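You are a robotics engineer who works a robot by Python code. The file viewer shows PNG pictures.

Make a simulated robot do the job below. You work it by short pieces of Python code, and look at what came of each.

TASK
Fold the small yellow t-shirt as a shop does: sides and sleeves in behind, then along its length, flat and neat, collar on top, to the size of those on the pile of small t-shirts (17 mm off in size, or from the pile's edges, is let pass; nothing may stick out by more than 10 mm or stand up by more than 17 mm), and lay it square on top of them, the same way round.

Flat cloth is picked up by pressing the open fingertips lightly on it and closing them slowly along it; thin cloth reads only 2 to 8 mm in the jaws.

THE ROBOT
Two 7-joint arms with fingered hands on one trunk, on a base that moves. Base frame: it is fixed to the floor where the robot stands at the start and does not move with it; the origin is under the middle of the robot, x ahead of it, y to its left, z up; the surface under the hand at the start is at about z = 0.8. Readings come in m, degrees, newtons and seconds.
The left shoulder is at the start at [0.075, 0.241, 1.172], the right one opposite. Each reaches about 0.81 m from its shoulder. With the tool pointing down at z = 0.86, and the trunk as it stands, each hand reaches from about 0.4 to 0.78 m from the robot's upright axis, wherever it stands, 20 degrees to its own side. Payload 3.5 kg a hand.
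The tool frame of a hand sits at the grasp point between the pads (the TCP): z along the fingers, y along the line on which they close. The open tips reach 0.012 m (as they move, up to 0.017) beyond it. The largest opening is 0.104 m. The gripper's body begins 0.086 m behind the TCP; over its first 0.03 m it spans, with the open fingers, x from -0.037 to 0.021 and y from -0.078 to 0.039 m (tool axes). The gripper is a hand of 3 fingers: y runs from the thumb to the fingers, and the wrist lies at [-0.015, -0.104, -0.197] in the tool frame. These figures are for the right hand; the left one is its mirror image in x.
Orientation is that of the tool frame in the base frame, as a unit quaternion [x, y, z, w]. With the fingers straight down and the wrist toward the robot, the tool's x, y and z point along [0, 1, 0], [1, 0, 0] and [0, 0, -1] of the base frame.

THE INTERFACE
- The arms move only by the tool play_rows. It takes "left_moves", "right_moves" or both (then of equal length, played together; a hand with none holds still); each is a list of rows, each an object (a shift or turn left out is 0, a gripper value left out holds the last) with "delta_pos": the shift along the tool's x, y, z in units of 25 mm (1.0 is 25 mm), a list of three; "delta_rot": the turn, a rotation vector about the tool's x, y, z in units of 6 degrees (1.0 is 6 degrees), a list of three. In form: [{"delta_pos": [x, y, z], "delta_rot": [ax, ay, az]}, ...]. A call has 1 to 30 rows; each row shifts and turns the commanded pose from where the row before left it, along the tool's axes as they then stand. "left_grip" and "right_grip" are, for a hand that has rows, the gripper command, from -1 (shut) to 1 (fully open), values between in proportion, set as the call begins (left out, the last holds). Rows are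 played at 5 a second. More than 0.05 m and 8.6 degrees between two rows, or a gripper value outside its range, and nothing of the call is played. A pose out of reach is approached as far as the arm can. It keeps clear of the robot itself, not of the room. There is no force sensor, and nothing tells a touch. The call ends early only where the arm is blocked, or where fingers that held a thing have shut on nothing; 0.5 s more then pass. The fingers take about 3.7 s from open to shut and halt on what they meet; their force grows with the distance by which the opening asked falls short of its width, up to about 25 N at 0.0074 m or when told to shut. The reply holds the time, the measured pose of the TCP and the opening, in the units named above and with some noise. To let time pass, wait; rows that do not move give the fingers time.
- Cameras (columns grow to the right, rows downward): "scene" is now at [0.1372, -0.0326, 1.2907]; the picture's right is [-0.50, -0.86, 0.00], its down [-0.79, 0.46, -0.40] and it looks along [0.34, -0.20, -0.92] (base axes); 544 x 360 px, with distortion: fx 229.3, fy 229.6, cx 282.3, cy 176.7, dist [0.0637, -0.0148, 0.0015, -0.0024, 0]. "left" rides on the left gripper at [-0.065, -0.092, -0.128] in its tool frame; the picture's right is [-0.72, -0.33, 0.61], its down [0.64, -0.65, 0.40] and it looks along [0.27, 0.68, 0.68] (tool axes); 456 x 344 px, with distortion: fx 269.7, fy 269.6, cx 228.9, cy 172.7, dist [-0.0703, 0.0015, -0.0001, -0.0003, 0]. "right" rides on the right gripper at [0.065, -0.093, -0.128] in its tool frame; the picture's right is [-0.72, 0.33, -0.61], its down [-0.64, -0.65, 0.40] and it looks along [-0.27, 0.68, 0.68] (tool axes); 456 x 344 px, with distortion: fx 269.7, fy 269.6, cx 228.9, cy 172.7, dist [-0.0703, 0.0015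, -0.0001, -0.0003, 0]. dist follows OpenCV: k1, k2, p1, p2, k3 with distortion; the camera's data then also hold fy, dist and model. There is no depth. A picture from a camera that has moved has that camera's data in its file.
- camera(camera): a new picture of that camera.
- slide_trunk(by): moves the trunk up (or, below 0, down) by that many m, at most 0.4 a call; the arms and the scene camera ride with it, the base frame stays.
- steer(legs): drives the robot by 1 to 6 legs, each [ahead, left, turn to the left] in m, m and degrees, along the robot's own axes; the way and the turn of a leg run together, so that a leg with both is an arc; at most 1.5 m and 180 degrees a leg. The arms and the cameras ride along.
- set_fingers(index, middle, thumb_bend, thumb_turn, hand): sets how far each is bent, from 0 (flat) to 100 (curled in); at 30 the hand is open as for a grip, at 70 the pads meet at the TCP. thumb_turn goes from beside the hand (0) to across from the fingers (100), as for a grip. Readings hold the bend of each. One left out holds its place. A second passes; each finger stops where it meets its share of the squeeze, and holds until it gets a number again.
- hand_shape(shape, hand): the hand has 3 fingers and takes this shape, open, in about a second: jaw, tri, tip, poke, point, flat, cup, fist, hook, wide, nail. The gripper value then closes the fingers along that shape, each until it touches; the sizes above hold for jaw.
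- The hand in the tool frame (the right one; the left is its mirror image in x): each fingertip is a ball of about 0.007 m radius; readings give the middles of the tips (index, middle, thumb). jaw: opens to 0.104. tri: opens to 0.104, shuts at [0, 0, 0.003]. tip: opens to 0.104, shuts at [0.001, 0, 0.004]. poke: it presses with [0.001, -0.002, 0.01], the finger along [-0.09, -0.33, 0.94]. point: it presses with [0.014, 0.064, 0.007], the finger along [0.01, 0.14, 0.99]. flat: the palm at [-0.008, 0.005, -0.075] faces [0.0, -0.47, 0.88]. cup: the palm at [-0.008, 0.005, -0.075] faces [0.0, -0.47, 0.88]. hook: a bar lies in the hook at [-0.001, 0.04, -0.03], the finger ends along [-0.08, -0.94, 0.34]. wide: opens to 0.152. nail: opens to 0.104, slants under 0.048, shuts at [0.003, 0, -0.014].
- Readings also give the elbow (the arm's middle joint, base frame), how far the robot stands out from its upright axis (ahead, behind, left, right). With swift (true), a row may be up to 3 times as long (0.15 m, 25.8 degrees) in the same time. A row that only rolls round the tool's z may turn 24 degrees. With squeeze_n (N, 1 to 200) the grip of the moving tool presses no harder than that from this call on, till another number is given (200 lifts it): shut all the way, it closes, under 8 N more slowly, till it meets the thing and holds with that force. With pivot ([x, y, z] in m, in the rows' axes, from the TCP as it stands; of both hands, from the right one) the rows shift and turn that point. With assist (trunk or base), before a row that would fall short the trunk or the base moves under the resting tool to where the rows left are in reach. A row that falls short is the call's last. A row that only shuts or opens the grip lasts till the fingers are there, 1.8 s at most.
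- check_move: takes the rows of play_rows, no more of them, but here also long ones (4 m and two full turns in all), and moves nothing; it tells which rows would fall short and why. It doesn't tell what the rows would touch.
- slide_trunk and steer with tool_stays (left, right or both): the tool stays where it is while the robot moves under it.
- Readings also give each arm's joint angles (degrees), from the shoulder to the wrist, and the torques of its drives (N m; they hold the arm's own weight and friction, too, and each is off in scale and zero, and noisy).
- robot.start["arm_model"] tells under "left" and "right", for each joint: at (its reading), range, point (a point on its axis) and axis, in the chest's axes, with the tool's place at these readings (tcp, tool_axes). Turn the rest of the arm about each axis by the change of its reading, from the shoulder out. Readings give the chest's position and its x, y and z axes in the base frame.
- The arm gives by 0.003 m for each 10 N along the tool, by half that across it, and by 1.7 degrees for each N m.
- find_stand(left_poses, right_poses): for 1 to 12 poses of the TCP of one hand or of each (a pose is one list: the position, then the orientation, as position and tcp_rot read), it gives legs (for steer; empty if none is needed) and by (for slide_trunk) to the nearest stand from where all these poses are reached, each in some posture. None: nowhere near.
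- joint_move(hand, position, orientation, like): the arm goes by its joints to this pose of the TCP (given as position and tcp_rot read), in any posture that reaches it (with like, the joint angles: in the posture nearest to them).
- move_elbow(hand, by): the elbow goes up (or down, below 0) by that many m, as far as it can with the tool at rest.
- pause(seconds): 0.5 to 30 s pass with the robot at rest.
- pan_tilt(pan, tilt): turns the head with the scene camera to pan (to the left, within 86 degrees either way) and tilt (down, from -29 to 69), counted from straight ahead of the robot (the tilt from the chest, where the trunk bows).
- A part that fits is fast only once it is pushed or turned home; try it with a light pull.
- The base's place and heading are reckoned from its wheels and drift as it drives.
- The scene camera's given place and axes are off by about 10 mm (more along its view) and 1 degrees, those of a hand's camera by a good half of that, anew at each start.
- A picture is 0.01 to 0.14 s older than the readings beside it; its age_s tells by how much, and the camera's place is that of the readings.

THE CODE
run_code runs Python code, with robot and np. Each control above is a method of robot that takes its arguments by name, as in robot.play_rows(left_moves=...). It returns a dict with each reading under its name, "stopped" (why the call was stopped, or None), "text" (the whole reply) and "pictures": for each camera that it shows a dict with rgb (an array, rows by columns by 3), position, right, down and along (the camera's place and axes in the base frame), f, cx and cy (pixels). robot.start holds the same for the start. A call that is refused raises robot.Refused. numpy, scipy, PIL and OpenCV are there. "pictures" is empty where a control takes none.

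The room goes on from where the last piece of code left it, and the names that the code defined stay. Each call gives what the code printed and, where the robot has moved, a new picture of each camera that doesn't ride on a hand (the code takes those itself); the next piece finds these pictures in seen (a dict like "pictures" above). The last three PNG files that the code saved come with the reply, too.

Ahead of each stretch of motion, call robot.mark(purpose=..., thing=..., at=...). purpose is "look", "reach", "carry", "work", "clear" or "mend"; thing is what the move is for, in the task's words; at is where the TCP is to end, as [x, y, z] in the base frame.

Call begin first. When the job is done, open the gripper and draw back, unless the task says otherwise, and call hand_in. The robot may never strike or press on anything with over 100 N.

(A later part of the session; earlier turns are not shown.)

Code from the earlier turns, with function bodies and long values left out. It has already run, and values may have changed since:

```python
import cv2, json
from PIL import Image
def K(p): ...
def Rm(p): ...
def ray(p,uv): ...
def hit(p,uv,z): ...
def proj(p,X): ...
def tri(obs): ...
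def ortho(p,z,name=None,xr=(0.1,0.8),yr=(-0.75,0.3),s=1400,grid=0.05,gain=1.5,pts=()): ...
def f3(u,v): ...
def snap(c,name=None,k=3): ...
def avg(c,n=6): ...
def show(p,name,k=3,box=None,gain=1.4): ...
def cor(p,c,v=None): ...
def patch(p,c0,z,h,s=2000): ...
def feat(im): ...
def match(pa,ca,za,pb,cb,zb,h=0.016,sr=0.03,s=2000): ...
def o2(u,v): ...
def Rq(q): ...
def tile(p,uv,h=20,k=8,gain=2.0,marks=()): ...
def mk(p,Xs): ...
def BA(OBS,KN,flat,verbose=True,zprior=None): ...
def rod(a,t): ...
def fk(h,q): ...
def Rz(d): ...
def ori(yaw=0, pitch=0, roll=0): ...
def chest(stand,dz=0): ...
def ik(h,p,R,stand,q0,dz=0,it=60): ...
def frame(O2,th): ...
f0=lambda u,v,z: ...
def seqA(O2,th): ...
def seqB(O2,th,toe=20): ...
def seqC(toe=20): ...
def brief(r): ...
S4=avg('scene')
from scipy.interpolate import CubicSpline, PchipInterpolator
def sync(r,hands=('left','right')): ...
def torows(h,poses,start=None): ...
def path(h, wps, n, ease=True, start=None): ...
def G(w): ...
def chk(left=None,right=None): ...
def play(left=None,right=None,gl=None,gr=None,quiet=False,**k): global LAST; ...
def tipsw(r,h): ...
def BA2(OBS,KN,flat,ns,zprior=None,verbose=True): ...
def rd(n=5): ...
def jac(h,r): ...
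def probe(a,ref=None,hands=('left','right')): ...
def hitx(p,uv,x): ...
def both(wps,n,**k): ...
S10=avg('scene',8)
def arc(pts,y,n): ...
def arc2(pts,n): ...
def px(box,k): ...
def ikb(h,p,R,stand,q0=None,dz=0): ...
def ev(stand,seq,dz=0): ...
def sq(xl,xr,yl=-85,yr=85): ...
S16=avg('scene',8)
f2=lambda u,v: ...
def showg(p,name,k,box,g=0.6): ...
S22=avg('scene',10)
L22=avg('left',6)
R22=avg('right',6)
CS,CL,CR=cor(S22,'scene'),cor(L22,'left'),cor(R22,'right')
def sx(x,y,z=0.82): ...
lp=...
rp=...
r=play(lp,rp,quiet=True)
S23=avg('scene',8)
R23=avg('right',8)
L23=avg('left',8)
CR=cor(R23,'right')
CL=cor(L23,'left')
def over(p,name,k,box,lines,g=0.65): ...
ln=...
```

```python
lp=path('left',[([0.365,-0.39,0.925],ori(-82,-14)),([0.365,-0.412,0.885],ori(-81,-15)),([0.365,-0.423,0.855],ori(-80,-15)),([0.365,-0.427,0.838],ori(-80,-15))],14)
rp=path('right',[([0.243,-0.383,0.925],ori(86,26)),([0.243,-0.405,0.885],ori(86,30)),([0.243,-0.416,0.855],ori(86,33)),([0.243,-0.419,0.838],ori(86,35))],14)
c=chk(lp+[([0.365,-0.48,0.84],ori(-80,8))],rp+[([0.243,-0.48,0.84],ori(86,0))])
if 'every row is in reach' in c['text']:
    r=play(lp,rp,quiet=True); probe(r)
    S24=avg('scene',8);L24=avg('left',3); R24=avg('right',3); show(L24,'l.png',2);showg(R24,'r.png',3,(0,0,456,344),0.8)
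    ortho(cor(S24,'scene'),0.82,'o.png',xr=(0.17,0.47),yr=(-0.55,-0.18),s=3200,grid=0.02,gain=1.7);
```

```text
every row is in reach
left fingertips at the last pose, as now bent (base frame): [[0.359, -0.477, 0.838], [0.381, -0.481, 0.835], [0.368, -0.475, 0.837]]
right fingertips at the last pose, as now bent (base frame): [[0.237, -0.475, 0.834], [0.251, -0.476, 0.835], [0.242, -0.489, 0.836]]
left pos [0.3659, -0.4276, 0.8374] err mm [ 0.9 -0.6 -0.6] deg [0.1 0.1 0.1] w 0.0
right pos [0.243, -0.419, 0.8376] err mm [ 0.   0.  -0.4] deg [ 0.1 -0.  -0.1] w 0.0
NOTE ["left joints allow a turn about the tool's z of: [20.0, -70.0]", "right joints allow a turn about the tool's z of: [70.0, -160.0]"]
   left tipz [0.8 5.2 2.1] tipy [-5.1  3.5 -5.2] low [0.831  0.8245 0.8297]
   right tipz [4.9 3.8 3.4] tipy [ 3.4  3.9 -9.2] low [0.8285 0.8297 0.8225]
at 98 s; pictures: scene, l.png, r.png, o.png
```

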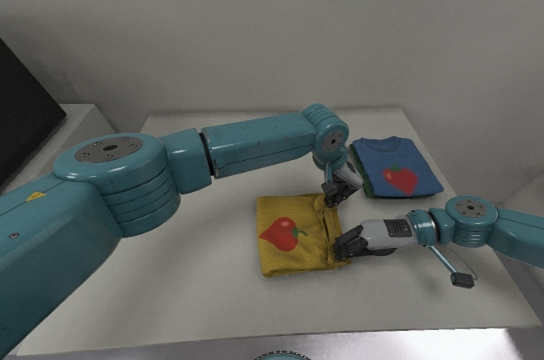

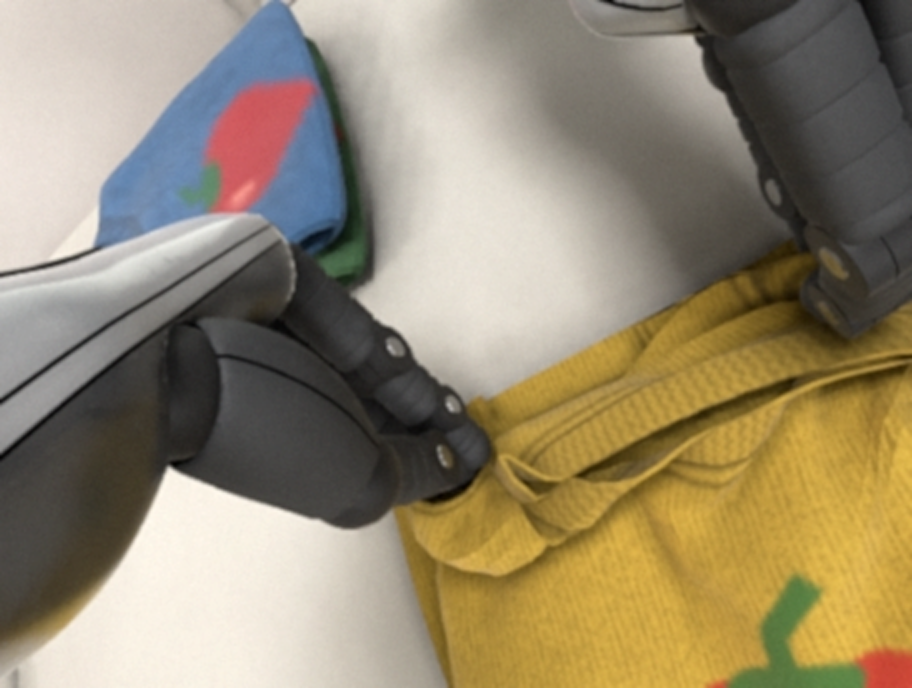

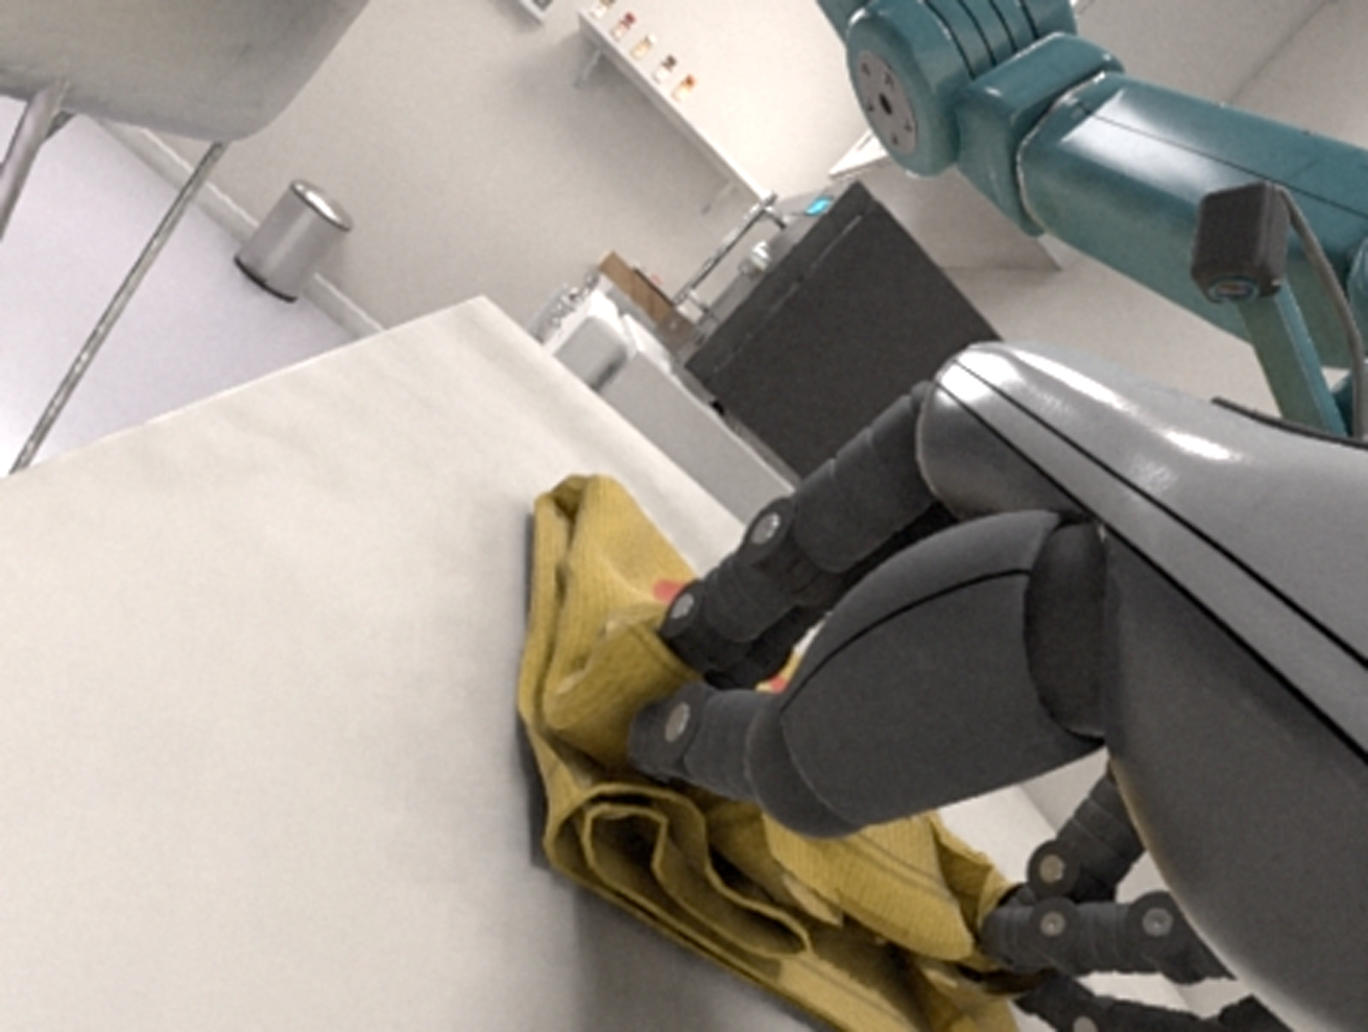

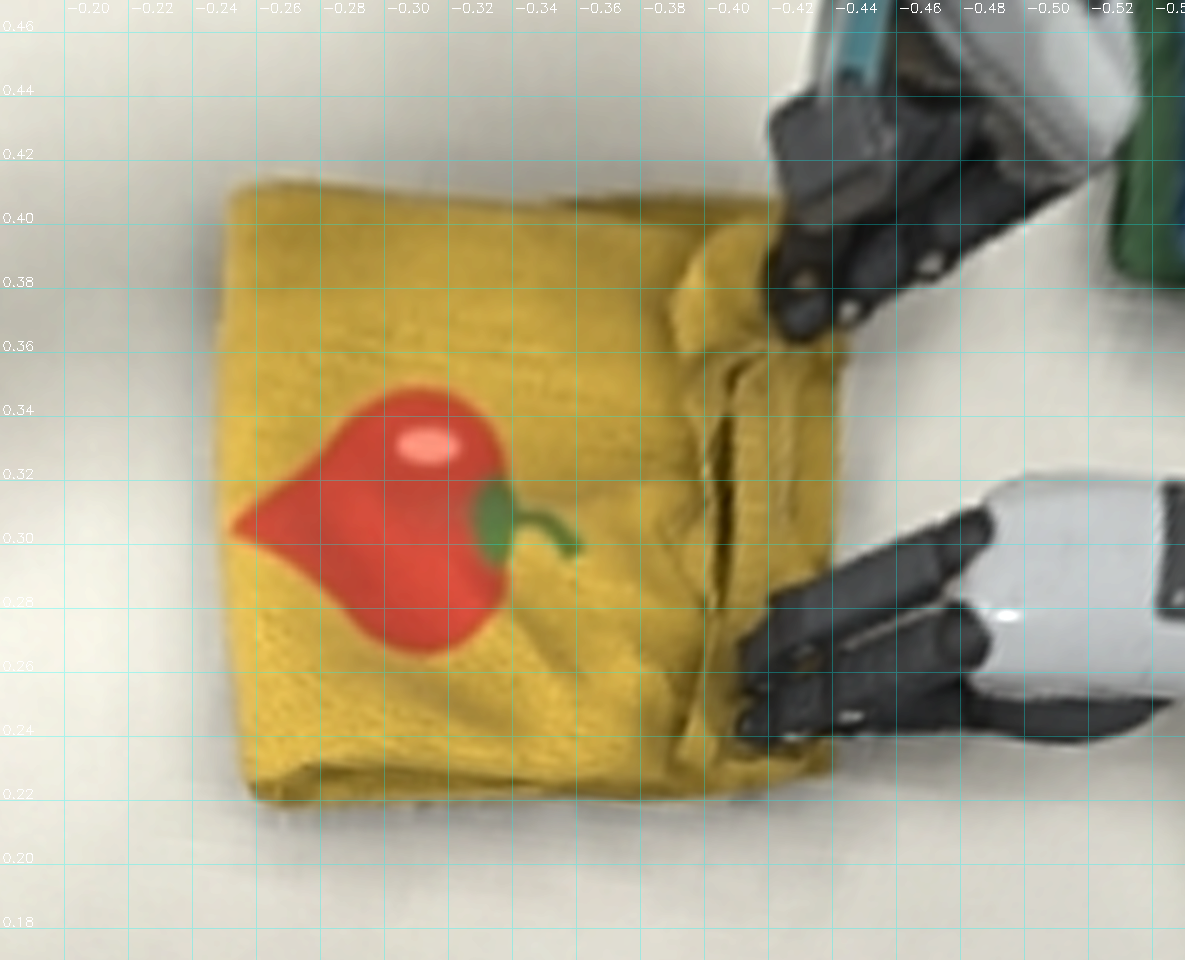

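```python
def arc3(pts,n):
    pts=np.array(pts,float); t=np.arange(1,n+1)/n
    q=PchipInterpolator(np.linspace(0,1,len(pts)),pts)(t)
    return [(a[:3],ori(a[3],a[4])) for a in q]
lp=arc3([(0.365,-0.427,0.838,-80,-15),(0.365,-0.428,0.839,-80,-13),(0.366,-0.438,0.840,-80,-7),(0.367,-0.458,0.840,-80,1),(0.368,-0.478,0.843,-80,8),(0.372,-0.475,0.875,-80,9),(0.38,-0.45,0.92,-82,6)],20)
rp=arc3([(0.243,-0.419,0.838,86,35),(0.243,-0.421,0.840,86,32),(0.243,-0.433,0.841,86,22),(0.243,-0.455,0.840,85,10),(0.243,-0.478,0.842,84,0),(0.24,-0.49,0.875,75,-2),(0.235,-0.50,0.92,55,-2)],20)
c=chk(lp,rp)
if 'every row is in reach' in c['text']:
    robot.mark(purpose='clear',thing='small yellow t-shirt (length fold)',at=[0.38,-0.45,0.92])
    r=play(lp,rp,gl=G(0.030),gr=G(0.030),quiet=True); brief(r)
    S25=avg('scene',8);L25=avg('left',4); R25=avg('right',4); show(L25,'l.png',3);showg(R25,'r.png',3,(0,0,456,344),0.8)
    ortho(cor(S25,'scene'),0.82,'o.png',xr=(0.17,0.47),yr=(-0.55,-0.18),s=3200,grid=0.02,gain=1.7);
```

```text
every row is in reach
left fingertips at the last pose, as now bent (base frame): [[0.374, -0.446, 0.918], [0.395, -0.452, 0.915], [0.383, -0.445, 0.917]]
right fingertips at the last pose, as now bent (base frame): [[0.232, -0.493, 0.914], [0.243, -0.501, 0.915], [0.23, -0.508, 0.917]]
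left pos [0.381, -0.45, 0.9196] err mm [ 1.   0.  -0.4] deg [-0.1 -0.2 -0.1] w 0.0302
right pos [0.2346, -0.5001, 0.9196] err mm [-0.4 -0.1 -0.4] deg [-0.  -0.4 -0. ] w 0.0307
NOTE ["left joints allow a turn about the tool's z of: [40.0, -100.0]", "right joints allow a turn about the tool's z of: [0.0, -210.0]"]
t 102.7 stopped None base [-0.0974, -0.2651, -0.8] chest [-0.0412, -0.2665, 1.1747]
  left [0.381, -0.45, 0.9196] [0.996, 0.069, 0.005, 0.053] w 0.0302 q [85.3, -1.0, -84.2, 73.0, 82.5, -49.1, -10.8] elb [0.275, -0.064, 1.104]
     tips [[-0.0065, 0.0217, 0.0035], [0.012, 0.0224, 0.0036], [0.0005, -0.0235, 0.0028]] bend [59.0, 59.0, 58.0, 100.0] tq [8.25, -4.24, 9.18, 1.01, 0.3, 0.73, 0.16]
  right [0.2346, -0.5001, 0.9196] [0.301, 0.954, -0.016, -0.002] w 0.0307 q [65.4, 85.7, -69.4, 143.9, 76.1, -49.3, 3.3] elb [0.018, -0.807, 1.153]
     tips [[0.0062, 0.023, 0.0041], [-0.0111, 0.0216, 0.0036], [0.0004, -0.0248, 0.0021]] bend [58.0, 58.0, 58.0, 100.0] tq [5.6, 4.02, 3.73, 0.56, 0.11, 0.65, -0.08]
at 103 s; pictures: scene, l.png, r.png, o.png
```

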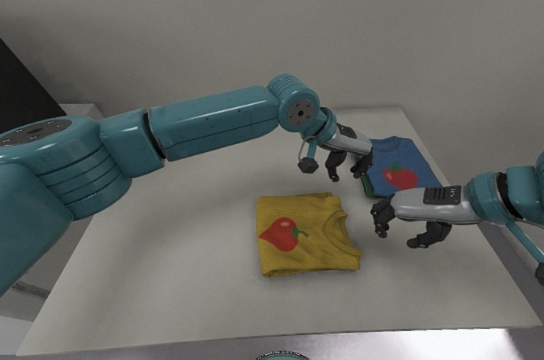

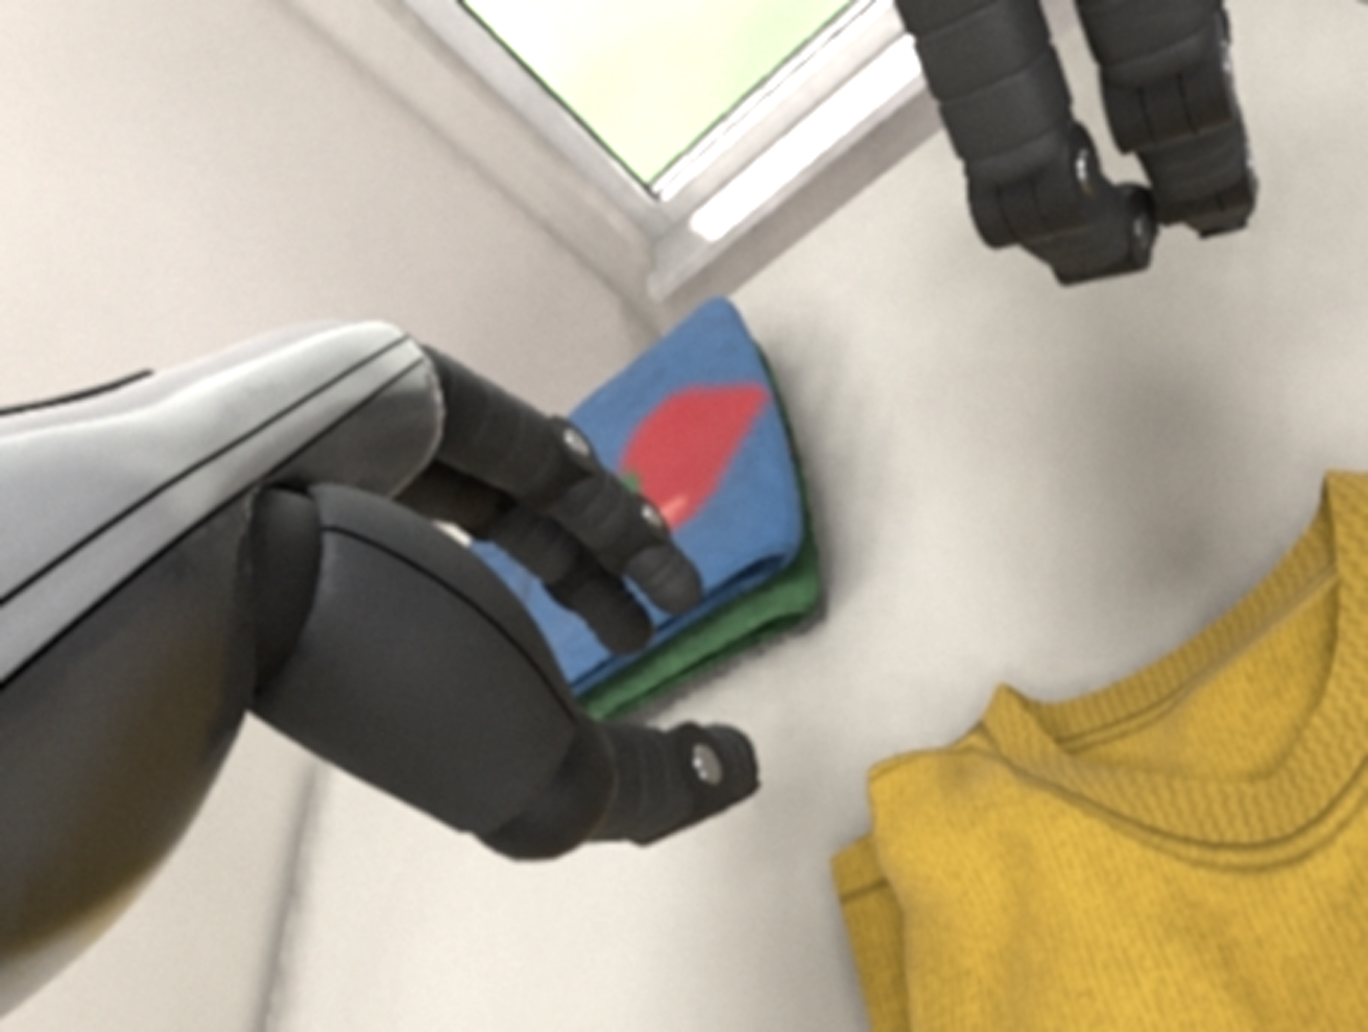

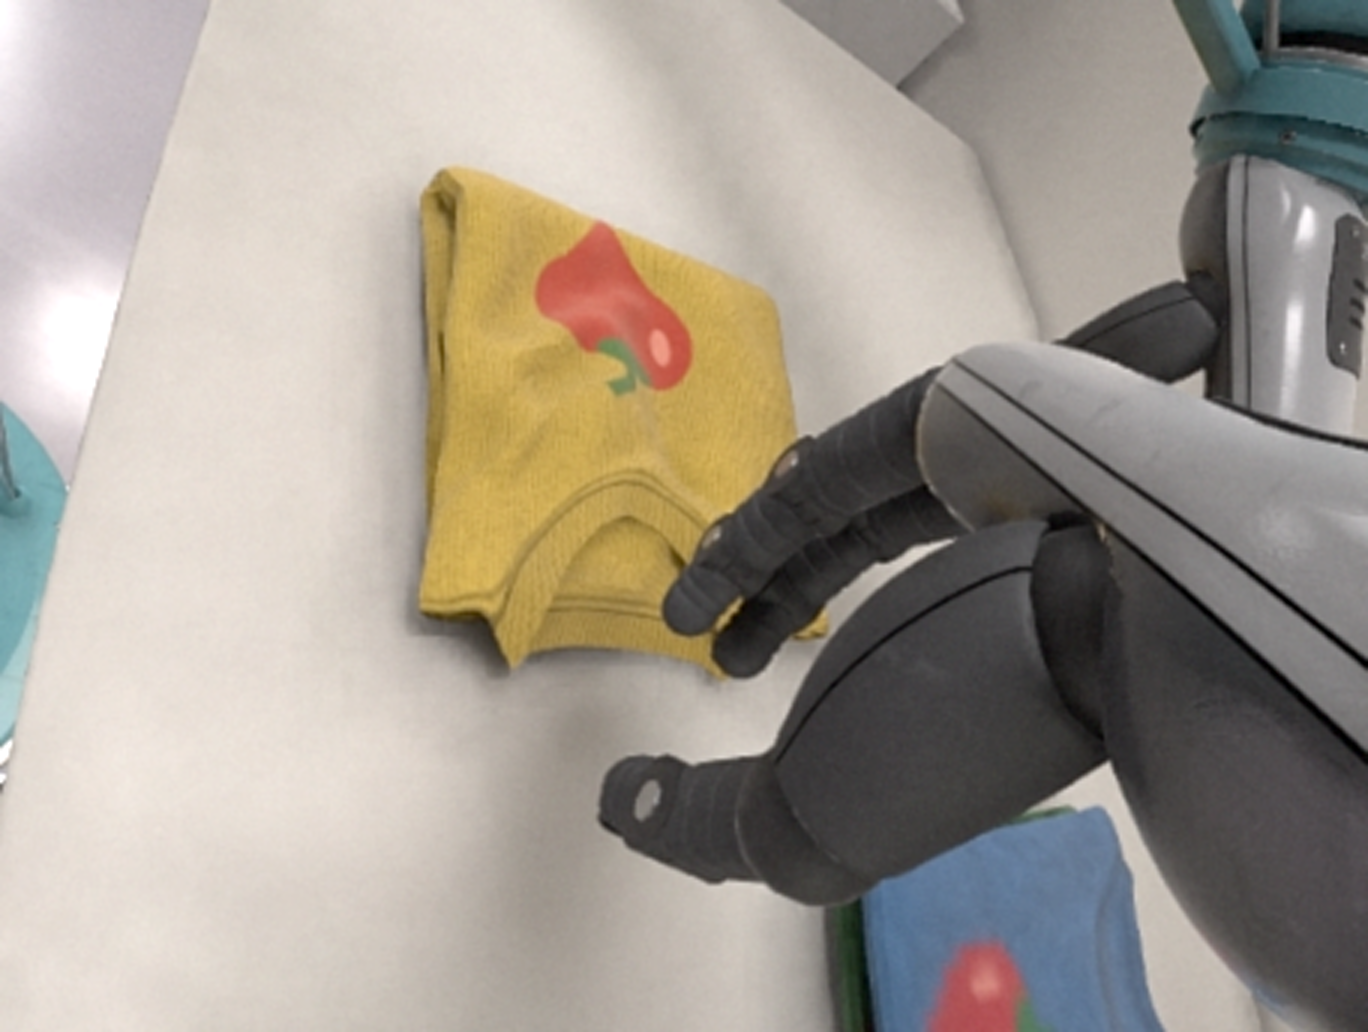

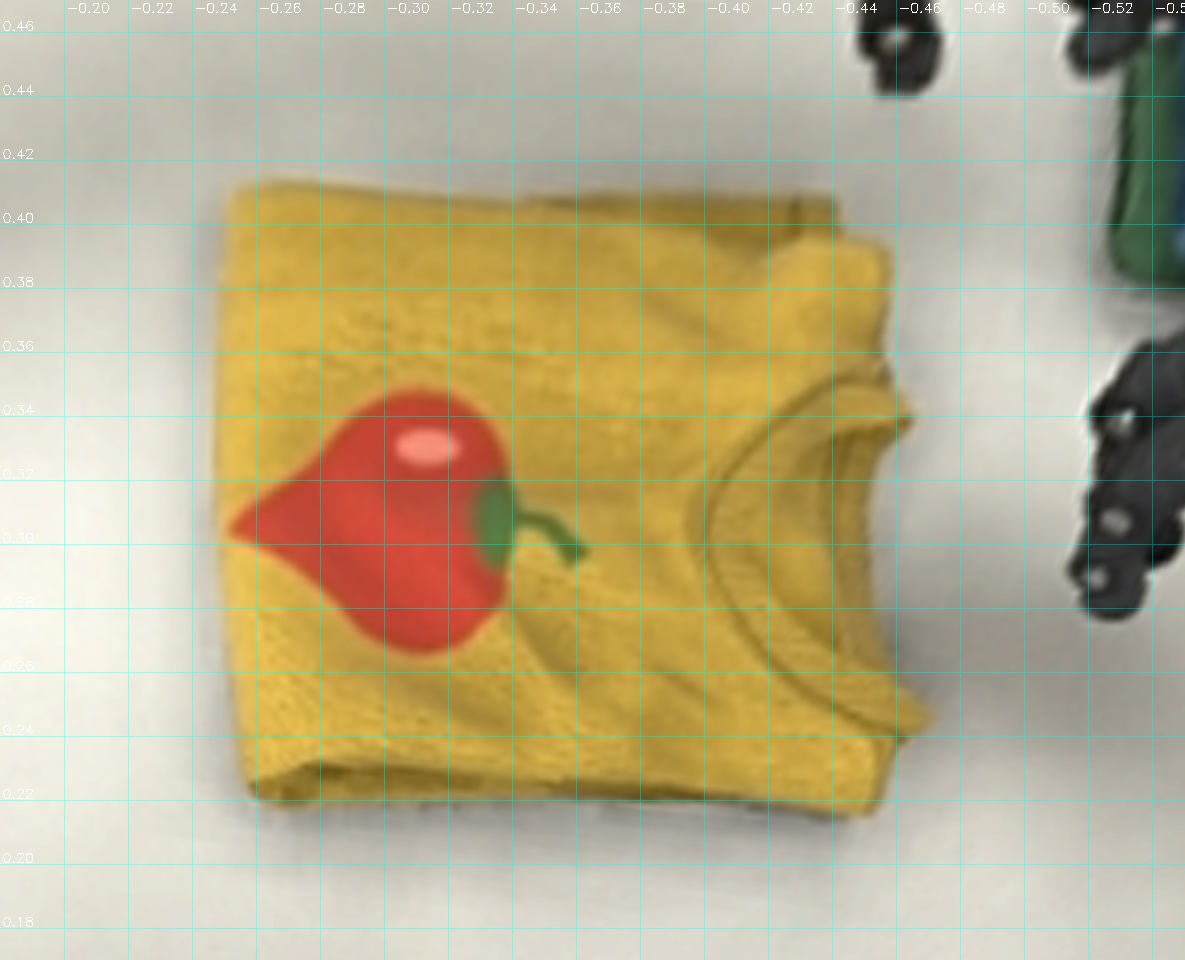

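```python
CS,CL,CR=cor(S25,'scene'),cor(L25,'left'),cor(R25,'right')
sx=lambda x,y,z=0.82: tuple(proj(CS,[x,y,z])[0])
o_=lambda u,v: sx(0.47-v/3200,-0.18-u/3200)
for n,obs in {
 'hem far':[(CS,o_(837,200)),(CL,f3(833,857))],
 'hem far stitch':[(CS,o_(797,197)),(CL,f3(843,900))],
 'top far':[(CS,o_(889,248)),(CL,f3(868,772))],
 'collar far':[(CS,o_(914,420)),(CL,f3(1001,683)),(CR,f3(722,680))],
 'collar near':[(CS,o_(933,715)),(CL,f3(1327,471)),(CR,f3(513,668))],
 'top near':[(CS,o_(872,815)),(CR,f3(420,607))],
 'fold near':[(CS,o_(250,785)),(CR,f3(447,168))],
 'fold far':[(CS,o_(236,188)),(CR,f3(770,296))],
 'berry tip':[(CS,o_(229,528)),(CR,f3(601,222))],
 'hl':[(CS,o_(428,447)),(CR,f3(659,347))],
 'stem tip':[(CS,o_(584,556)),(CR,f3(622,391))],
 'leaf':[(CS,o_(492,520)),(CR,f3(622,355))],
 'neck low':[(CS,o_(706,535)),(CR,f3(632,482))]}.items():
    X,e=tri(obs); print(n,np.round(X,4),e)
a=ortho(CL,0.812,None,xr=(0.2,0.44),yr=(-0.5,-0.24),s=2600,grid=0.02); b=ortho(CR,0.812,None,xr=(0.2,0.44),yr=(-0.5,-0.24),s=2600,grid=0.02)
Image.fromarray(np.hstack([a,b])).save('o.png')
```

```text
hem far [ 0.4158 -0.4456  0.8079] [0.0, 0.0]
hem far stitch [ 0.416  -0.4323  0.8088] [0.0002, 0.0002]
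top far [ 0.3858 -0.4541  0.8305] [0.0002, 0.0002]
collar far [ 0.3433 -0.4685  0.811 ] [0.0006, 0.0017, 0.0022]
collar near [ 0.2445 -0.4693  0.8246] [0.0006, 0.001, 0.0015]
top near [ 0.2137 -0.4506  0.8251] [0.0002, 0.0002]
fold near [ 0.2262 -0.2583  0.8202] [0.0015, 0.0015]
fold far [ 0.4141 -0.2538  0.8171] [0.0008, 0.0008]
berry tip [ 0.3053 -0.2514  0.8184] [0.0004, 0.0004]
hl [ 0.3315 -0.3138  0.8161] [0.0008, 0.0008]
stem tip [ 0.29   -0.3601  0.8361] [0.001, 0.001]
leaf [ 0.3034 -0.3328  0.8253] [0.0014, 0.0014]
neck low [ 0.2958 -0.3972  0.8314] [0.0016, 0.0016]
at 103 s; pictures: o.png
```

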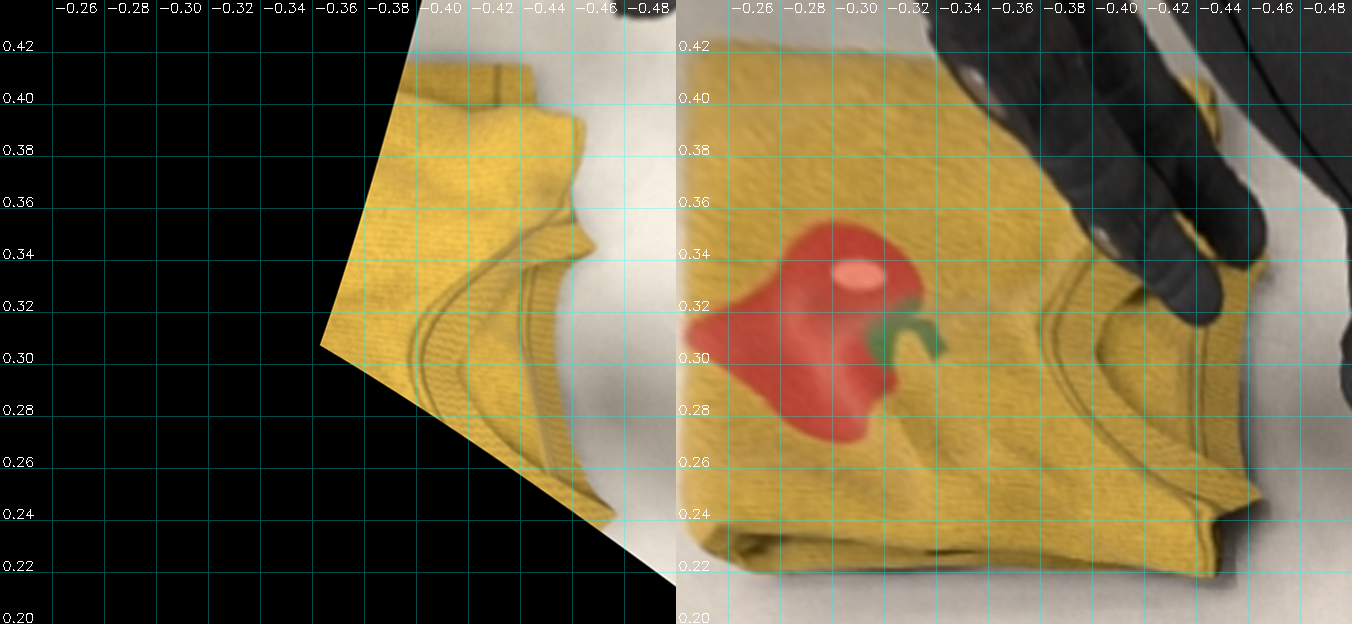

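```python
def tp(yl,yr,pl,pr): return [('pick',[.385,-.44,.825],ori(yl,pl),[.24,-.44,.825],ori(yr,pr)),('pre',[.385,-.47,.83],ori(yl,pl),[.24,-.47,.83],ori(yr,pr)),('half',[.385,-.37,.96],ori(yl,-5),[.24,-.37,.96],ori(yr,-5)),('lift',[.385,-.36,1.08],ori(yl,10),[.24,-.36,1.08],ori(yr,10))]
for s in[(-0.08,-0.20,-30),(-0.07,-0.14,-40),(-0.06,-0.08,-45)]:
    ev(s,tp(-105,-68,-25,-25))
print(hit(cor(S4,'scene'),(285,351),0.3),hit(cor(S4,'scene'),(285,351),0.45), hit(cor(S16,'scene'),(285,351),0.3))
print('fridge?',hit(cor(S4,'scene'),(158,333),0.0),hit(cor(S10,'scene'),(163,317),0.0))
```

```text
stand (-0.08, -0.2, -30) 0
pick      |l e   0 d0.52 w(0.53,0.04) q[81, 9, -85, 66, 77, -73, -19] |r e   0 d0.38 w(0.38,-0.05) q[79, 22, -93, 110, 60, -94, 127]
pre       |l e   0 d0.54 w(0.55,0.01) q[81, 2, -83, 56, 76, -74, -23] |r e   0 d0.38 w(0.39,-0.08) q[84, 26, -96, 110, 63, -90, 124]
half      |l e   0 d0.41 w(0.48,0.17) q[84, 37, -71, 101, 88, -71, -15] |r e   0 d0.37 w(0.28,0.05) q[121, -5, -107, 114, 89, -93, 153]
lift      |l e   0 d0.40 w(0.46,0.23) q[87, 44, -58, 105, 101, -70, -16] |r e   0 d0.39 w(0.24,0.09) q[146, -12, -102, 108, 105, -98, 146]
stand (-0.07, -0.14, -40) 0
pick      |l e   0 d0.52 w(0.55,0.08) q[81, 14, -84, 66, 76, -73, -14] |r e   0 d0.42 w(0.41,-0.04) q[80, 18, -92, 100, 60, -90, 111]
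pre       |l e   0 d0.54 w(0.57,0.06) q[81, 6, -81, 55, 76, -74, -18] |r e   0 d0.42 w(0.43,-0.06) q[84, 21, -95, 99, 64, -86, 108]
half      |l e   0 d0.40 w(0.47,0.20) q[83, 43, -70, 104, 84, -69, -7] |r e   0 d0.37 w(0.30,0.05) q[117, -2, -105, 112, 81, -93, 140]
lift      |l e   0 d0.38 w(0.45,0.25) q[87, 50, -59, 109, 97, -67, -8] |r e   0 d0.38 w(0.25,0.08) q[142, -9, -102, 110, 95, -97, 138]
stand (-0.06, -0.08, -45) 0
pick      |l e   0 d0.54 w(0.58,0.08) q[81, 9, -82, 54, 76, -73, -16] |r e   0 d0.44 w(0.45,-0.05) q[80, 18, -89, 93, 60, -88, 99]
pre       |l e   0 d0.57 w(0.60,0.06) q[82, -1, -78, 37, 75, -73, -23] |r e   0 d0.45 w(0.47,-0.07) q[84, 21, -92, 90, 64, -84, 95]
half      |l e   0 d0.42 w(0.49,0.19) q[83, 39, -70, 99, 81, -70, -3] |r e   0 d0.38 w(0.33,0.03) q[114, 4, -104, 111, 75, -93, 130]
lift      |l e   0 d0.39 w(0.46,0.24) q[88, 47, -60, 106, 92, -67, -3] |r e   0 d0.37 w(0.28,0.05) q[138, -2, -103, 112, 87, -96, 132]
[ 0.09976714 -0.25146715  0.3       ] [ 0.09180123 -0.24886912  0.45      ] [ 0.12951372 -0.29895188  0.3       ]
fridge? [0.24687881 0.31481644 0.        ] [0.24713402 0.30834732 0.        ]
at 103 s; pictures: none, as the robot has not moved
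```

```python
robot.mark(purpose='reach',thing='small yellow t-shirt (shoulders of the folded shirt)',at=[0.375,-0.44,0.835])
r=robot.steer(legs=[[0.035,0.085,-32]]); LAST=r; print(r['text']); sync(r)
S26=avg('scene',8); show(S26,'s.png',2)
ortho(cor(S26,'scene'),0.82,'o.png',xr=(0.17,0.47),yr=(-0.55,-0.18),s=3200,grid=0.02,gain=1.7);
```

```text
t: 104.7
left_position: [0.2729, -0.6, 0.9196]
left_tcp_rot: [0.978, -0.202, -0.01, 0.052]
left_gripper_width: 0.0302
left_shape: jaw
left_bend: [59.0, 59.0, 58.0, 100.0]
left_fingertips: [[-0.0065, 0.0217, 0.0035], [0.012, 0.0224, 0.0036], [0.0005, -0.0235, 0.0028]]
left_joint angles: [85.3, -1.1, -84.2, 73.0, 82.5, -49.1, -10.8]
left_joint torques: [7.64, -2.85, 8.85, 1.53, 0.2, 0.88, 0.16]
left_elbow: [0.383, -0.215, 1.104]
right_position: [0.122, -0.5663, 0.9192]
right_tcp_rot: [0.546, 0.838, -0.014, -0.007]
right_gripper_width: 0.0307
right_shape: jaw
right_bend: [58.0, 58.0, 58.0, 100.0]
right_fingertips: [[0.0062, 0.023, 0.0041], [-0.0111, 0.0216, 0.0036], [0.0004, -0.0248, 0.0021]]
right_joint angles: [65.4, 85.7, -69.4, 143.8, 76.2, -49.3, 3.1]
right_joint torques: [6.1, 4.16, 4.12, 0.8, 0.07, 0.64, -0.04]
right_elbow: [-0.222, -0.716, 1.153]
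trunk travel left (down, up): [-0.269, 0.485]
robot x, y, heading: [-0.0383, -0.1973, -32.4]
stands out: [0.53, 0.24, 0.29, 0.6]
chest position: [0.0077, -0.2236, 1.1748]
chest axes: [[0.8368, -0.5254, -0.1537], [0.5318, 0.8469, 0.0002], [0.1301, -0.0819, 0.9881]]
head pan, tilt: [-5.1, 50.0]
at 105 s; pictures: scene, s.png, o.png
```

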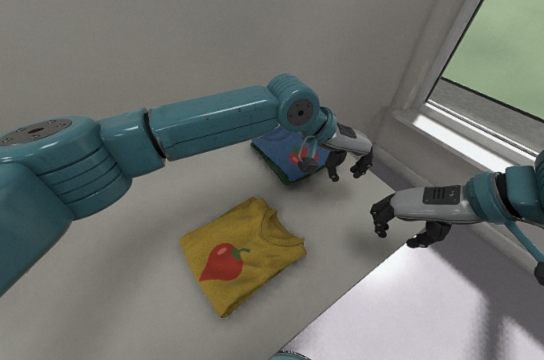

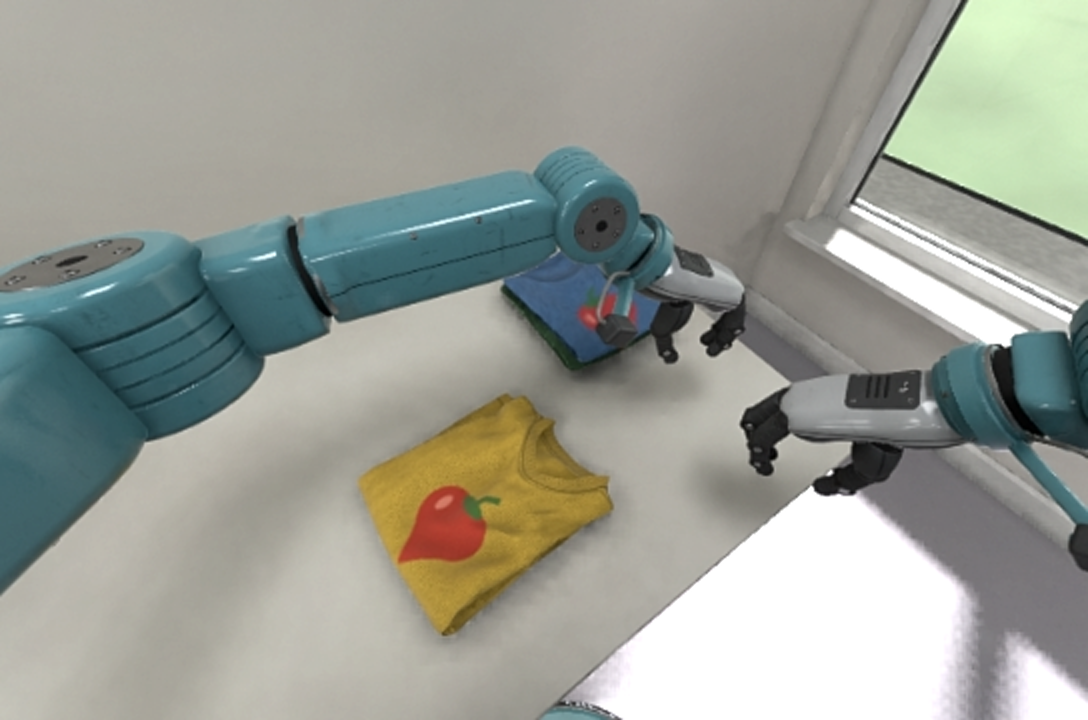

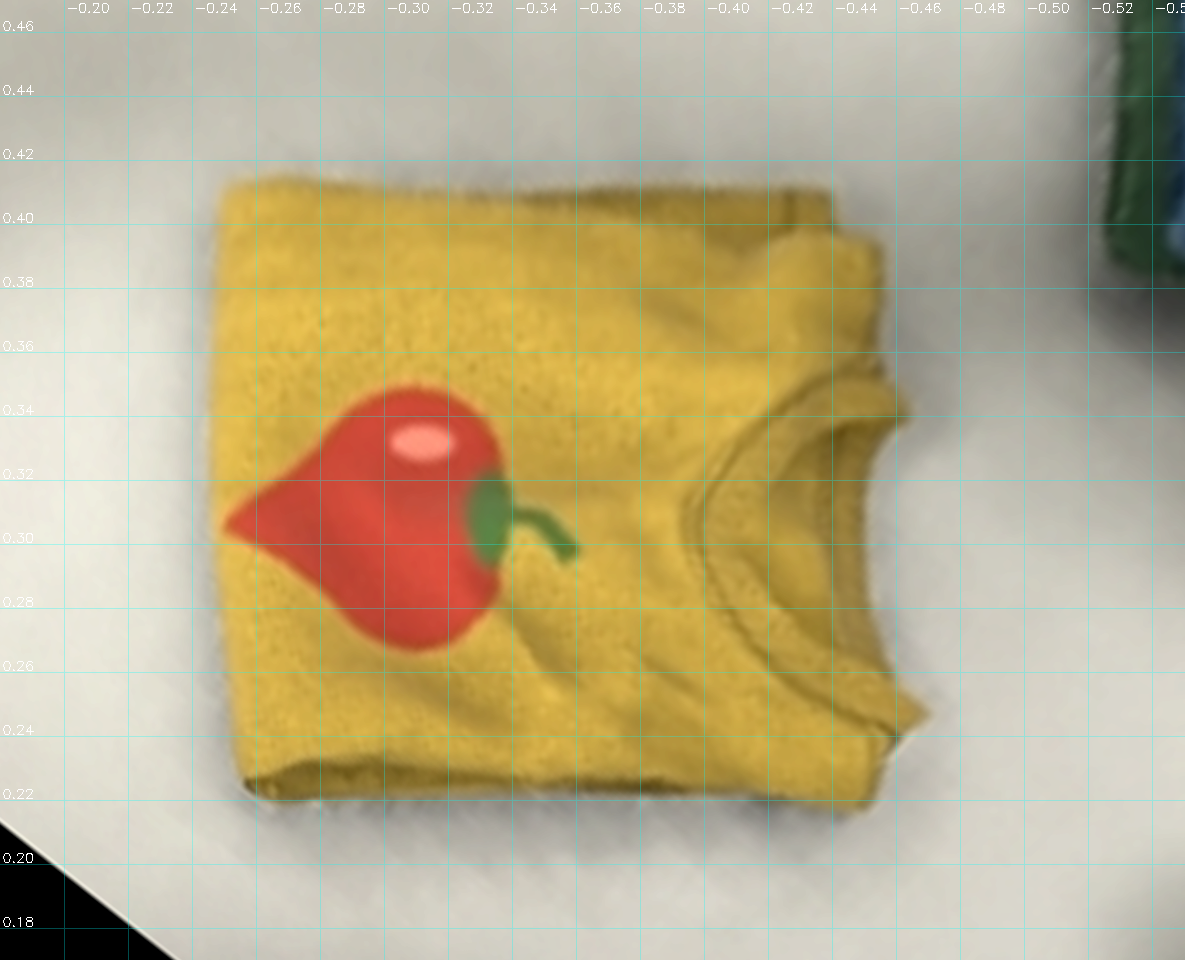

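```python
lp=path('left',[([0.345,-0.50,0.895],ori(-90,-14)),([0.372,-0.462,0.862],ori(-80,-24)),([0.374,-0.458,0.842],ori(-80,-25))],14)
rp=path('right',[([0.19,-0.495,0.88],ori(52,26)),([0.215,-0.459,0.85],ori(60,39)),([0.217,-0.456,0.833],ori(60,40))],14)
c=chk(lp+[([0.374,-0.438,0.835],ori(-80,-25)),([0.39,-0.37,0.96],ori(-80,-15)),([0.40,-0.44,0.84],ori(-75,-25))],rp+[([0.229,-0.435,0.829],ori(60,40)),([0.245,-0.38,0.96],ori(65,25)),([0.25,-0.44,0.83],ori(65,40))])
if 'every row is in reach' in c['text']:
    robot.mark(purpose='mend',thing='small yellow t-shirt (take the shoulders to square the upper half on the lower)',at=[0.374,-0.438,0.835])
    r=play(lp,rp,quiet=True); print(tipsw(r,'left'),tipsw(r,'right'))
    S27=avg('scene',6);L27=avg('left',6); R27=avg('right',6); show(L27,'l.png',3);showg(R27,'r.png',3,(0,0,456,344),0.8)
```

```text
every row is in reach
left fingertips at the last pose, as now bent (base frame): [[0.399, -0.459, 0.827], [0.416, -0.455, 0.827], [0.395, -0.419, 0.847]]
right fingertips at the last pose, as now bent (base frame): [[0.253, -0.419, 0.842], [0.268, -0.427, 0.841], [0.243, -0.455, 0.812]]
left pos [0.3746, -0.4576, 0.8419] err mm [ 0.6  0.4 -0.1] deg [-0.2 -0.   0.1] w 0.0302
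right pos [0.217, -0.4556, 0.8332] err mm [0.  0.4 0.2] deg [-0.1 -0.1  0.1] w 0.0307
NOTE ["left joints allow a turn about the tool's z of: [60.0, -90.0]", "right joints allow a turn about the tool's z of: [90.0, -150.0]"]
[[ 0.37139684 -0.47668676  0.8296189 ]
 [ 0.38971396 -0.47402539  0.82923135]
 [ 0.371145   -0.43535503  0.84921877]] [[ 0.22170041 -0.43493435  0.84482269]
 [ 0.23600588 -0.44476389  0.84433936]
 [ 0.20788454 -0.47072501  0.81565713]]
at 108 s; pictures: scene, l.png, r.png
```

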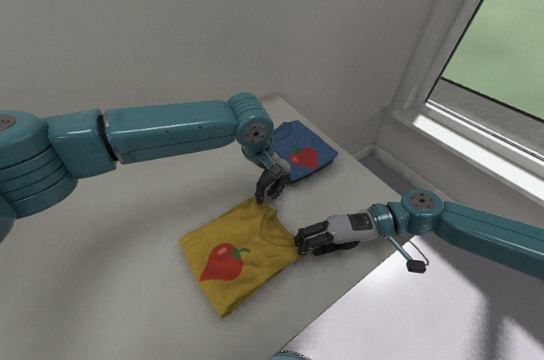

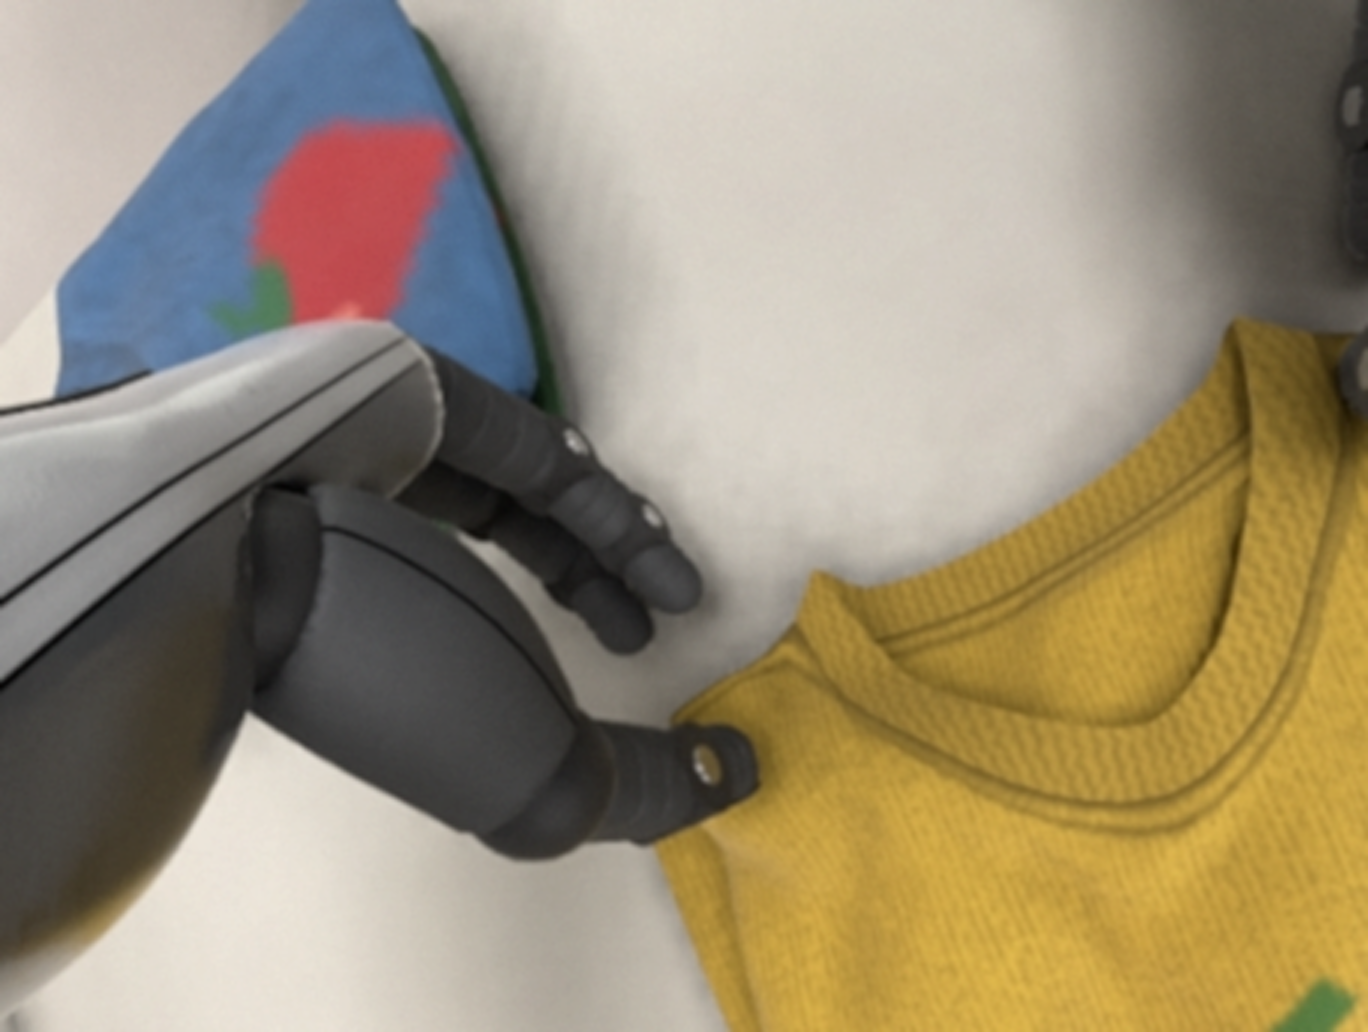

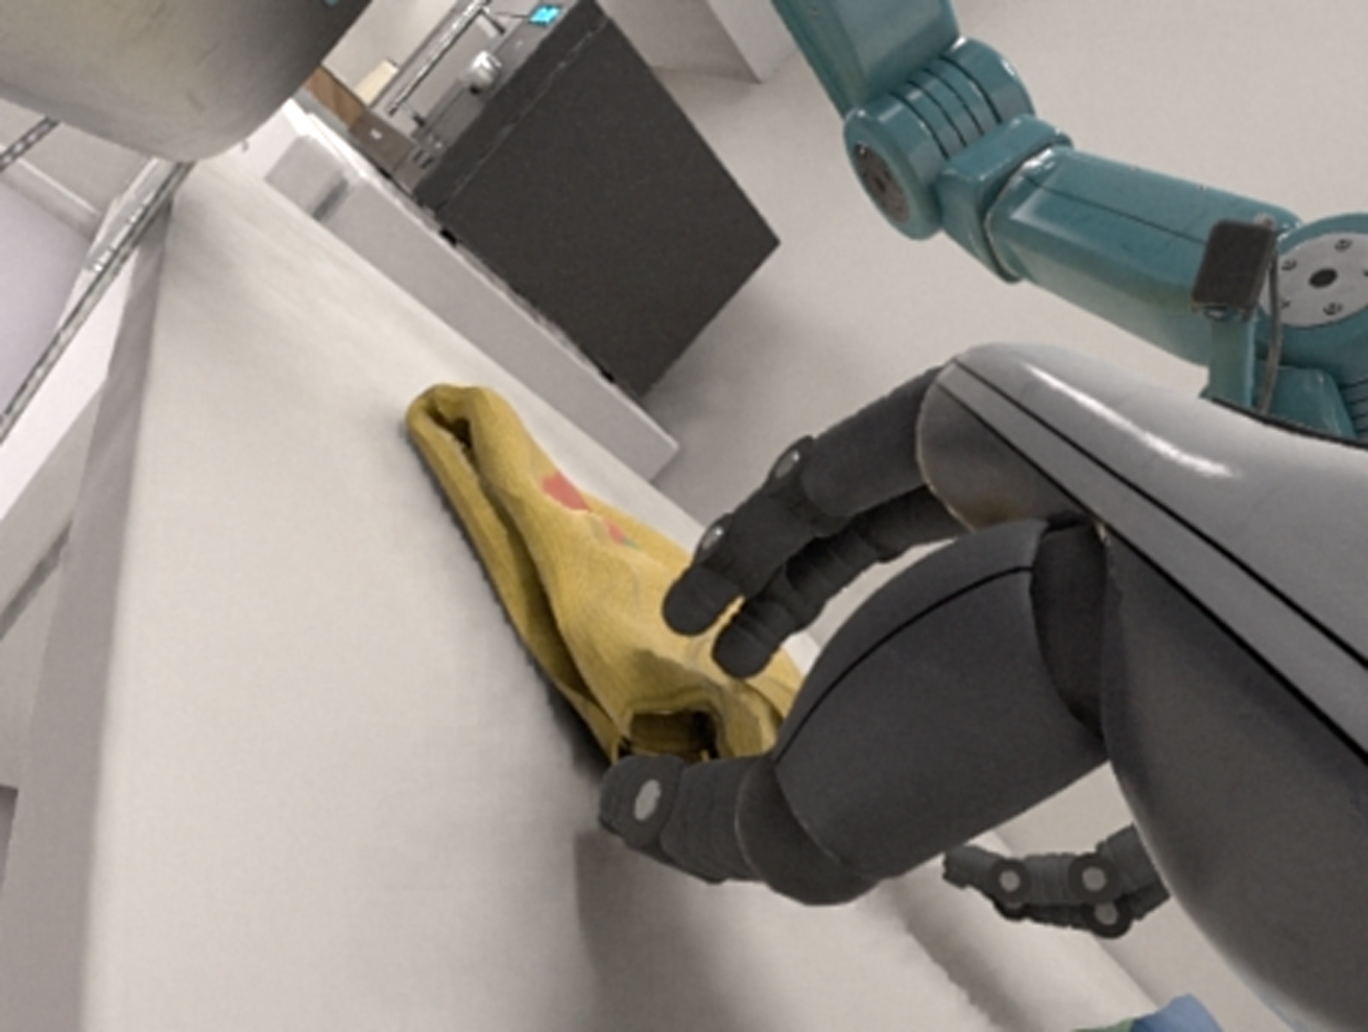

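```python
C25L,C25R=cor(L25,'left'),cor(R25,'right')
for c in (C25L,C25R): c['position']=c['position']+np.array([0.001,0.002,0])
CL,CR,CS=cor(L27,'left'),cor(R27,'right'),cor(S26,'scene')
sx=lambda x,y,z=0.82: tuple(proj(CS,[x,y,z])[0]); o_=lambda u,v: sx(0.47-v/3200,-0.18-u/3200)
for n,obs in {'top far':[(C25L,f3(868,772)),(CL,f3(672,718)),(CS,o_(882,246))],
 'collar far':[(C25L,f3(1001,683)),(CL,f3(815,571)),(CS,o_(911,416))],
 'neck far base':[(C25L,f3(982,720)),(CL,f3(796,624)),(CS,o_(884,375))],
 'collar near':[(C25L,f3(1327,471)),(CL,f3(1235,320)),(C25R,f3(513,668)),(CS,o_(930,712))],
 'top near':[(C25R,f3(420,607)),(CR,f3(630,712)),(CS,o_(870,810))],
 'stem tip':[(CL,f3(1340,987)),(C25R,f3(622,391)),(CS,o_(575,558))],
 'neck low':[(CL,f3(1130,803)),(C25R,f3(632,482)),(CS,o_(703,530))]}.items():
    X,e=tri(obs); print(n,np.round(X,4),e)
ln=[([[0.233,-0.445,z] for z in np.arange(0.80,0.835,0.005)],(255,0,0)),([[0.215,-0.449,z] for z in np.arange(0.80,0.835,0.005)],(0,0,255))]
over(CR,'r.png',10,(170,190,280,290),ln)
```

```text
top far [ 0.3841 -0.4498  0.8357] [0.0006, 0.0005, 0.0008]
collar far [ 0.3457 -0.4678  0.8101] [0.0004, 0.0009, 0.0008]
neck far base [ 0.3541 -0.4571  0.8174] [0.0003, 0.0002, 0.0001]
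collar near [ 0.246  -0.4678  0.8241] [0.0004, 0.001, 0.0021, 0.0013]
top near [ 0.2153 -0.4493  0.823 ] [0.0013, 0.0012, 0.0017]
stem tip [ 0.2915 -0.3582  0.8347] [0.001, 0.0015, 0.0017]
neck low [ 0.3035 -0.3955  0.8248] [0.005, 0.0057, 0.0033]
at 108 s; pictures: r.png
```

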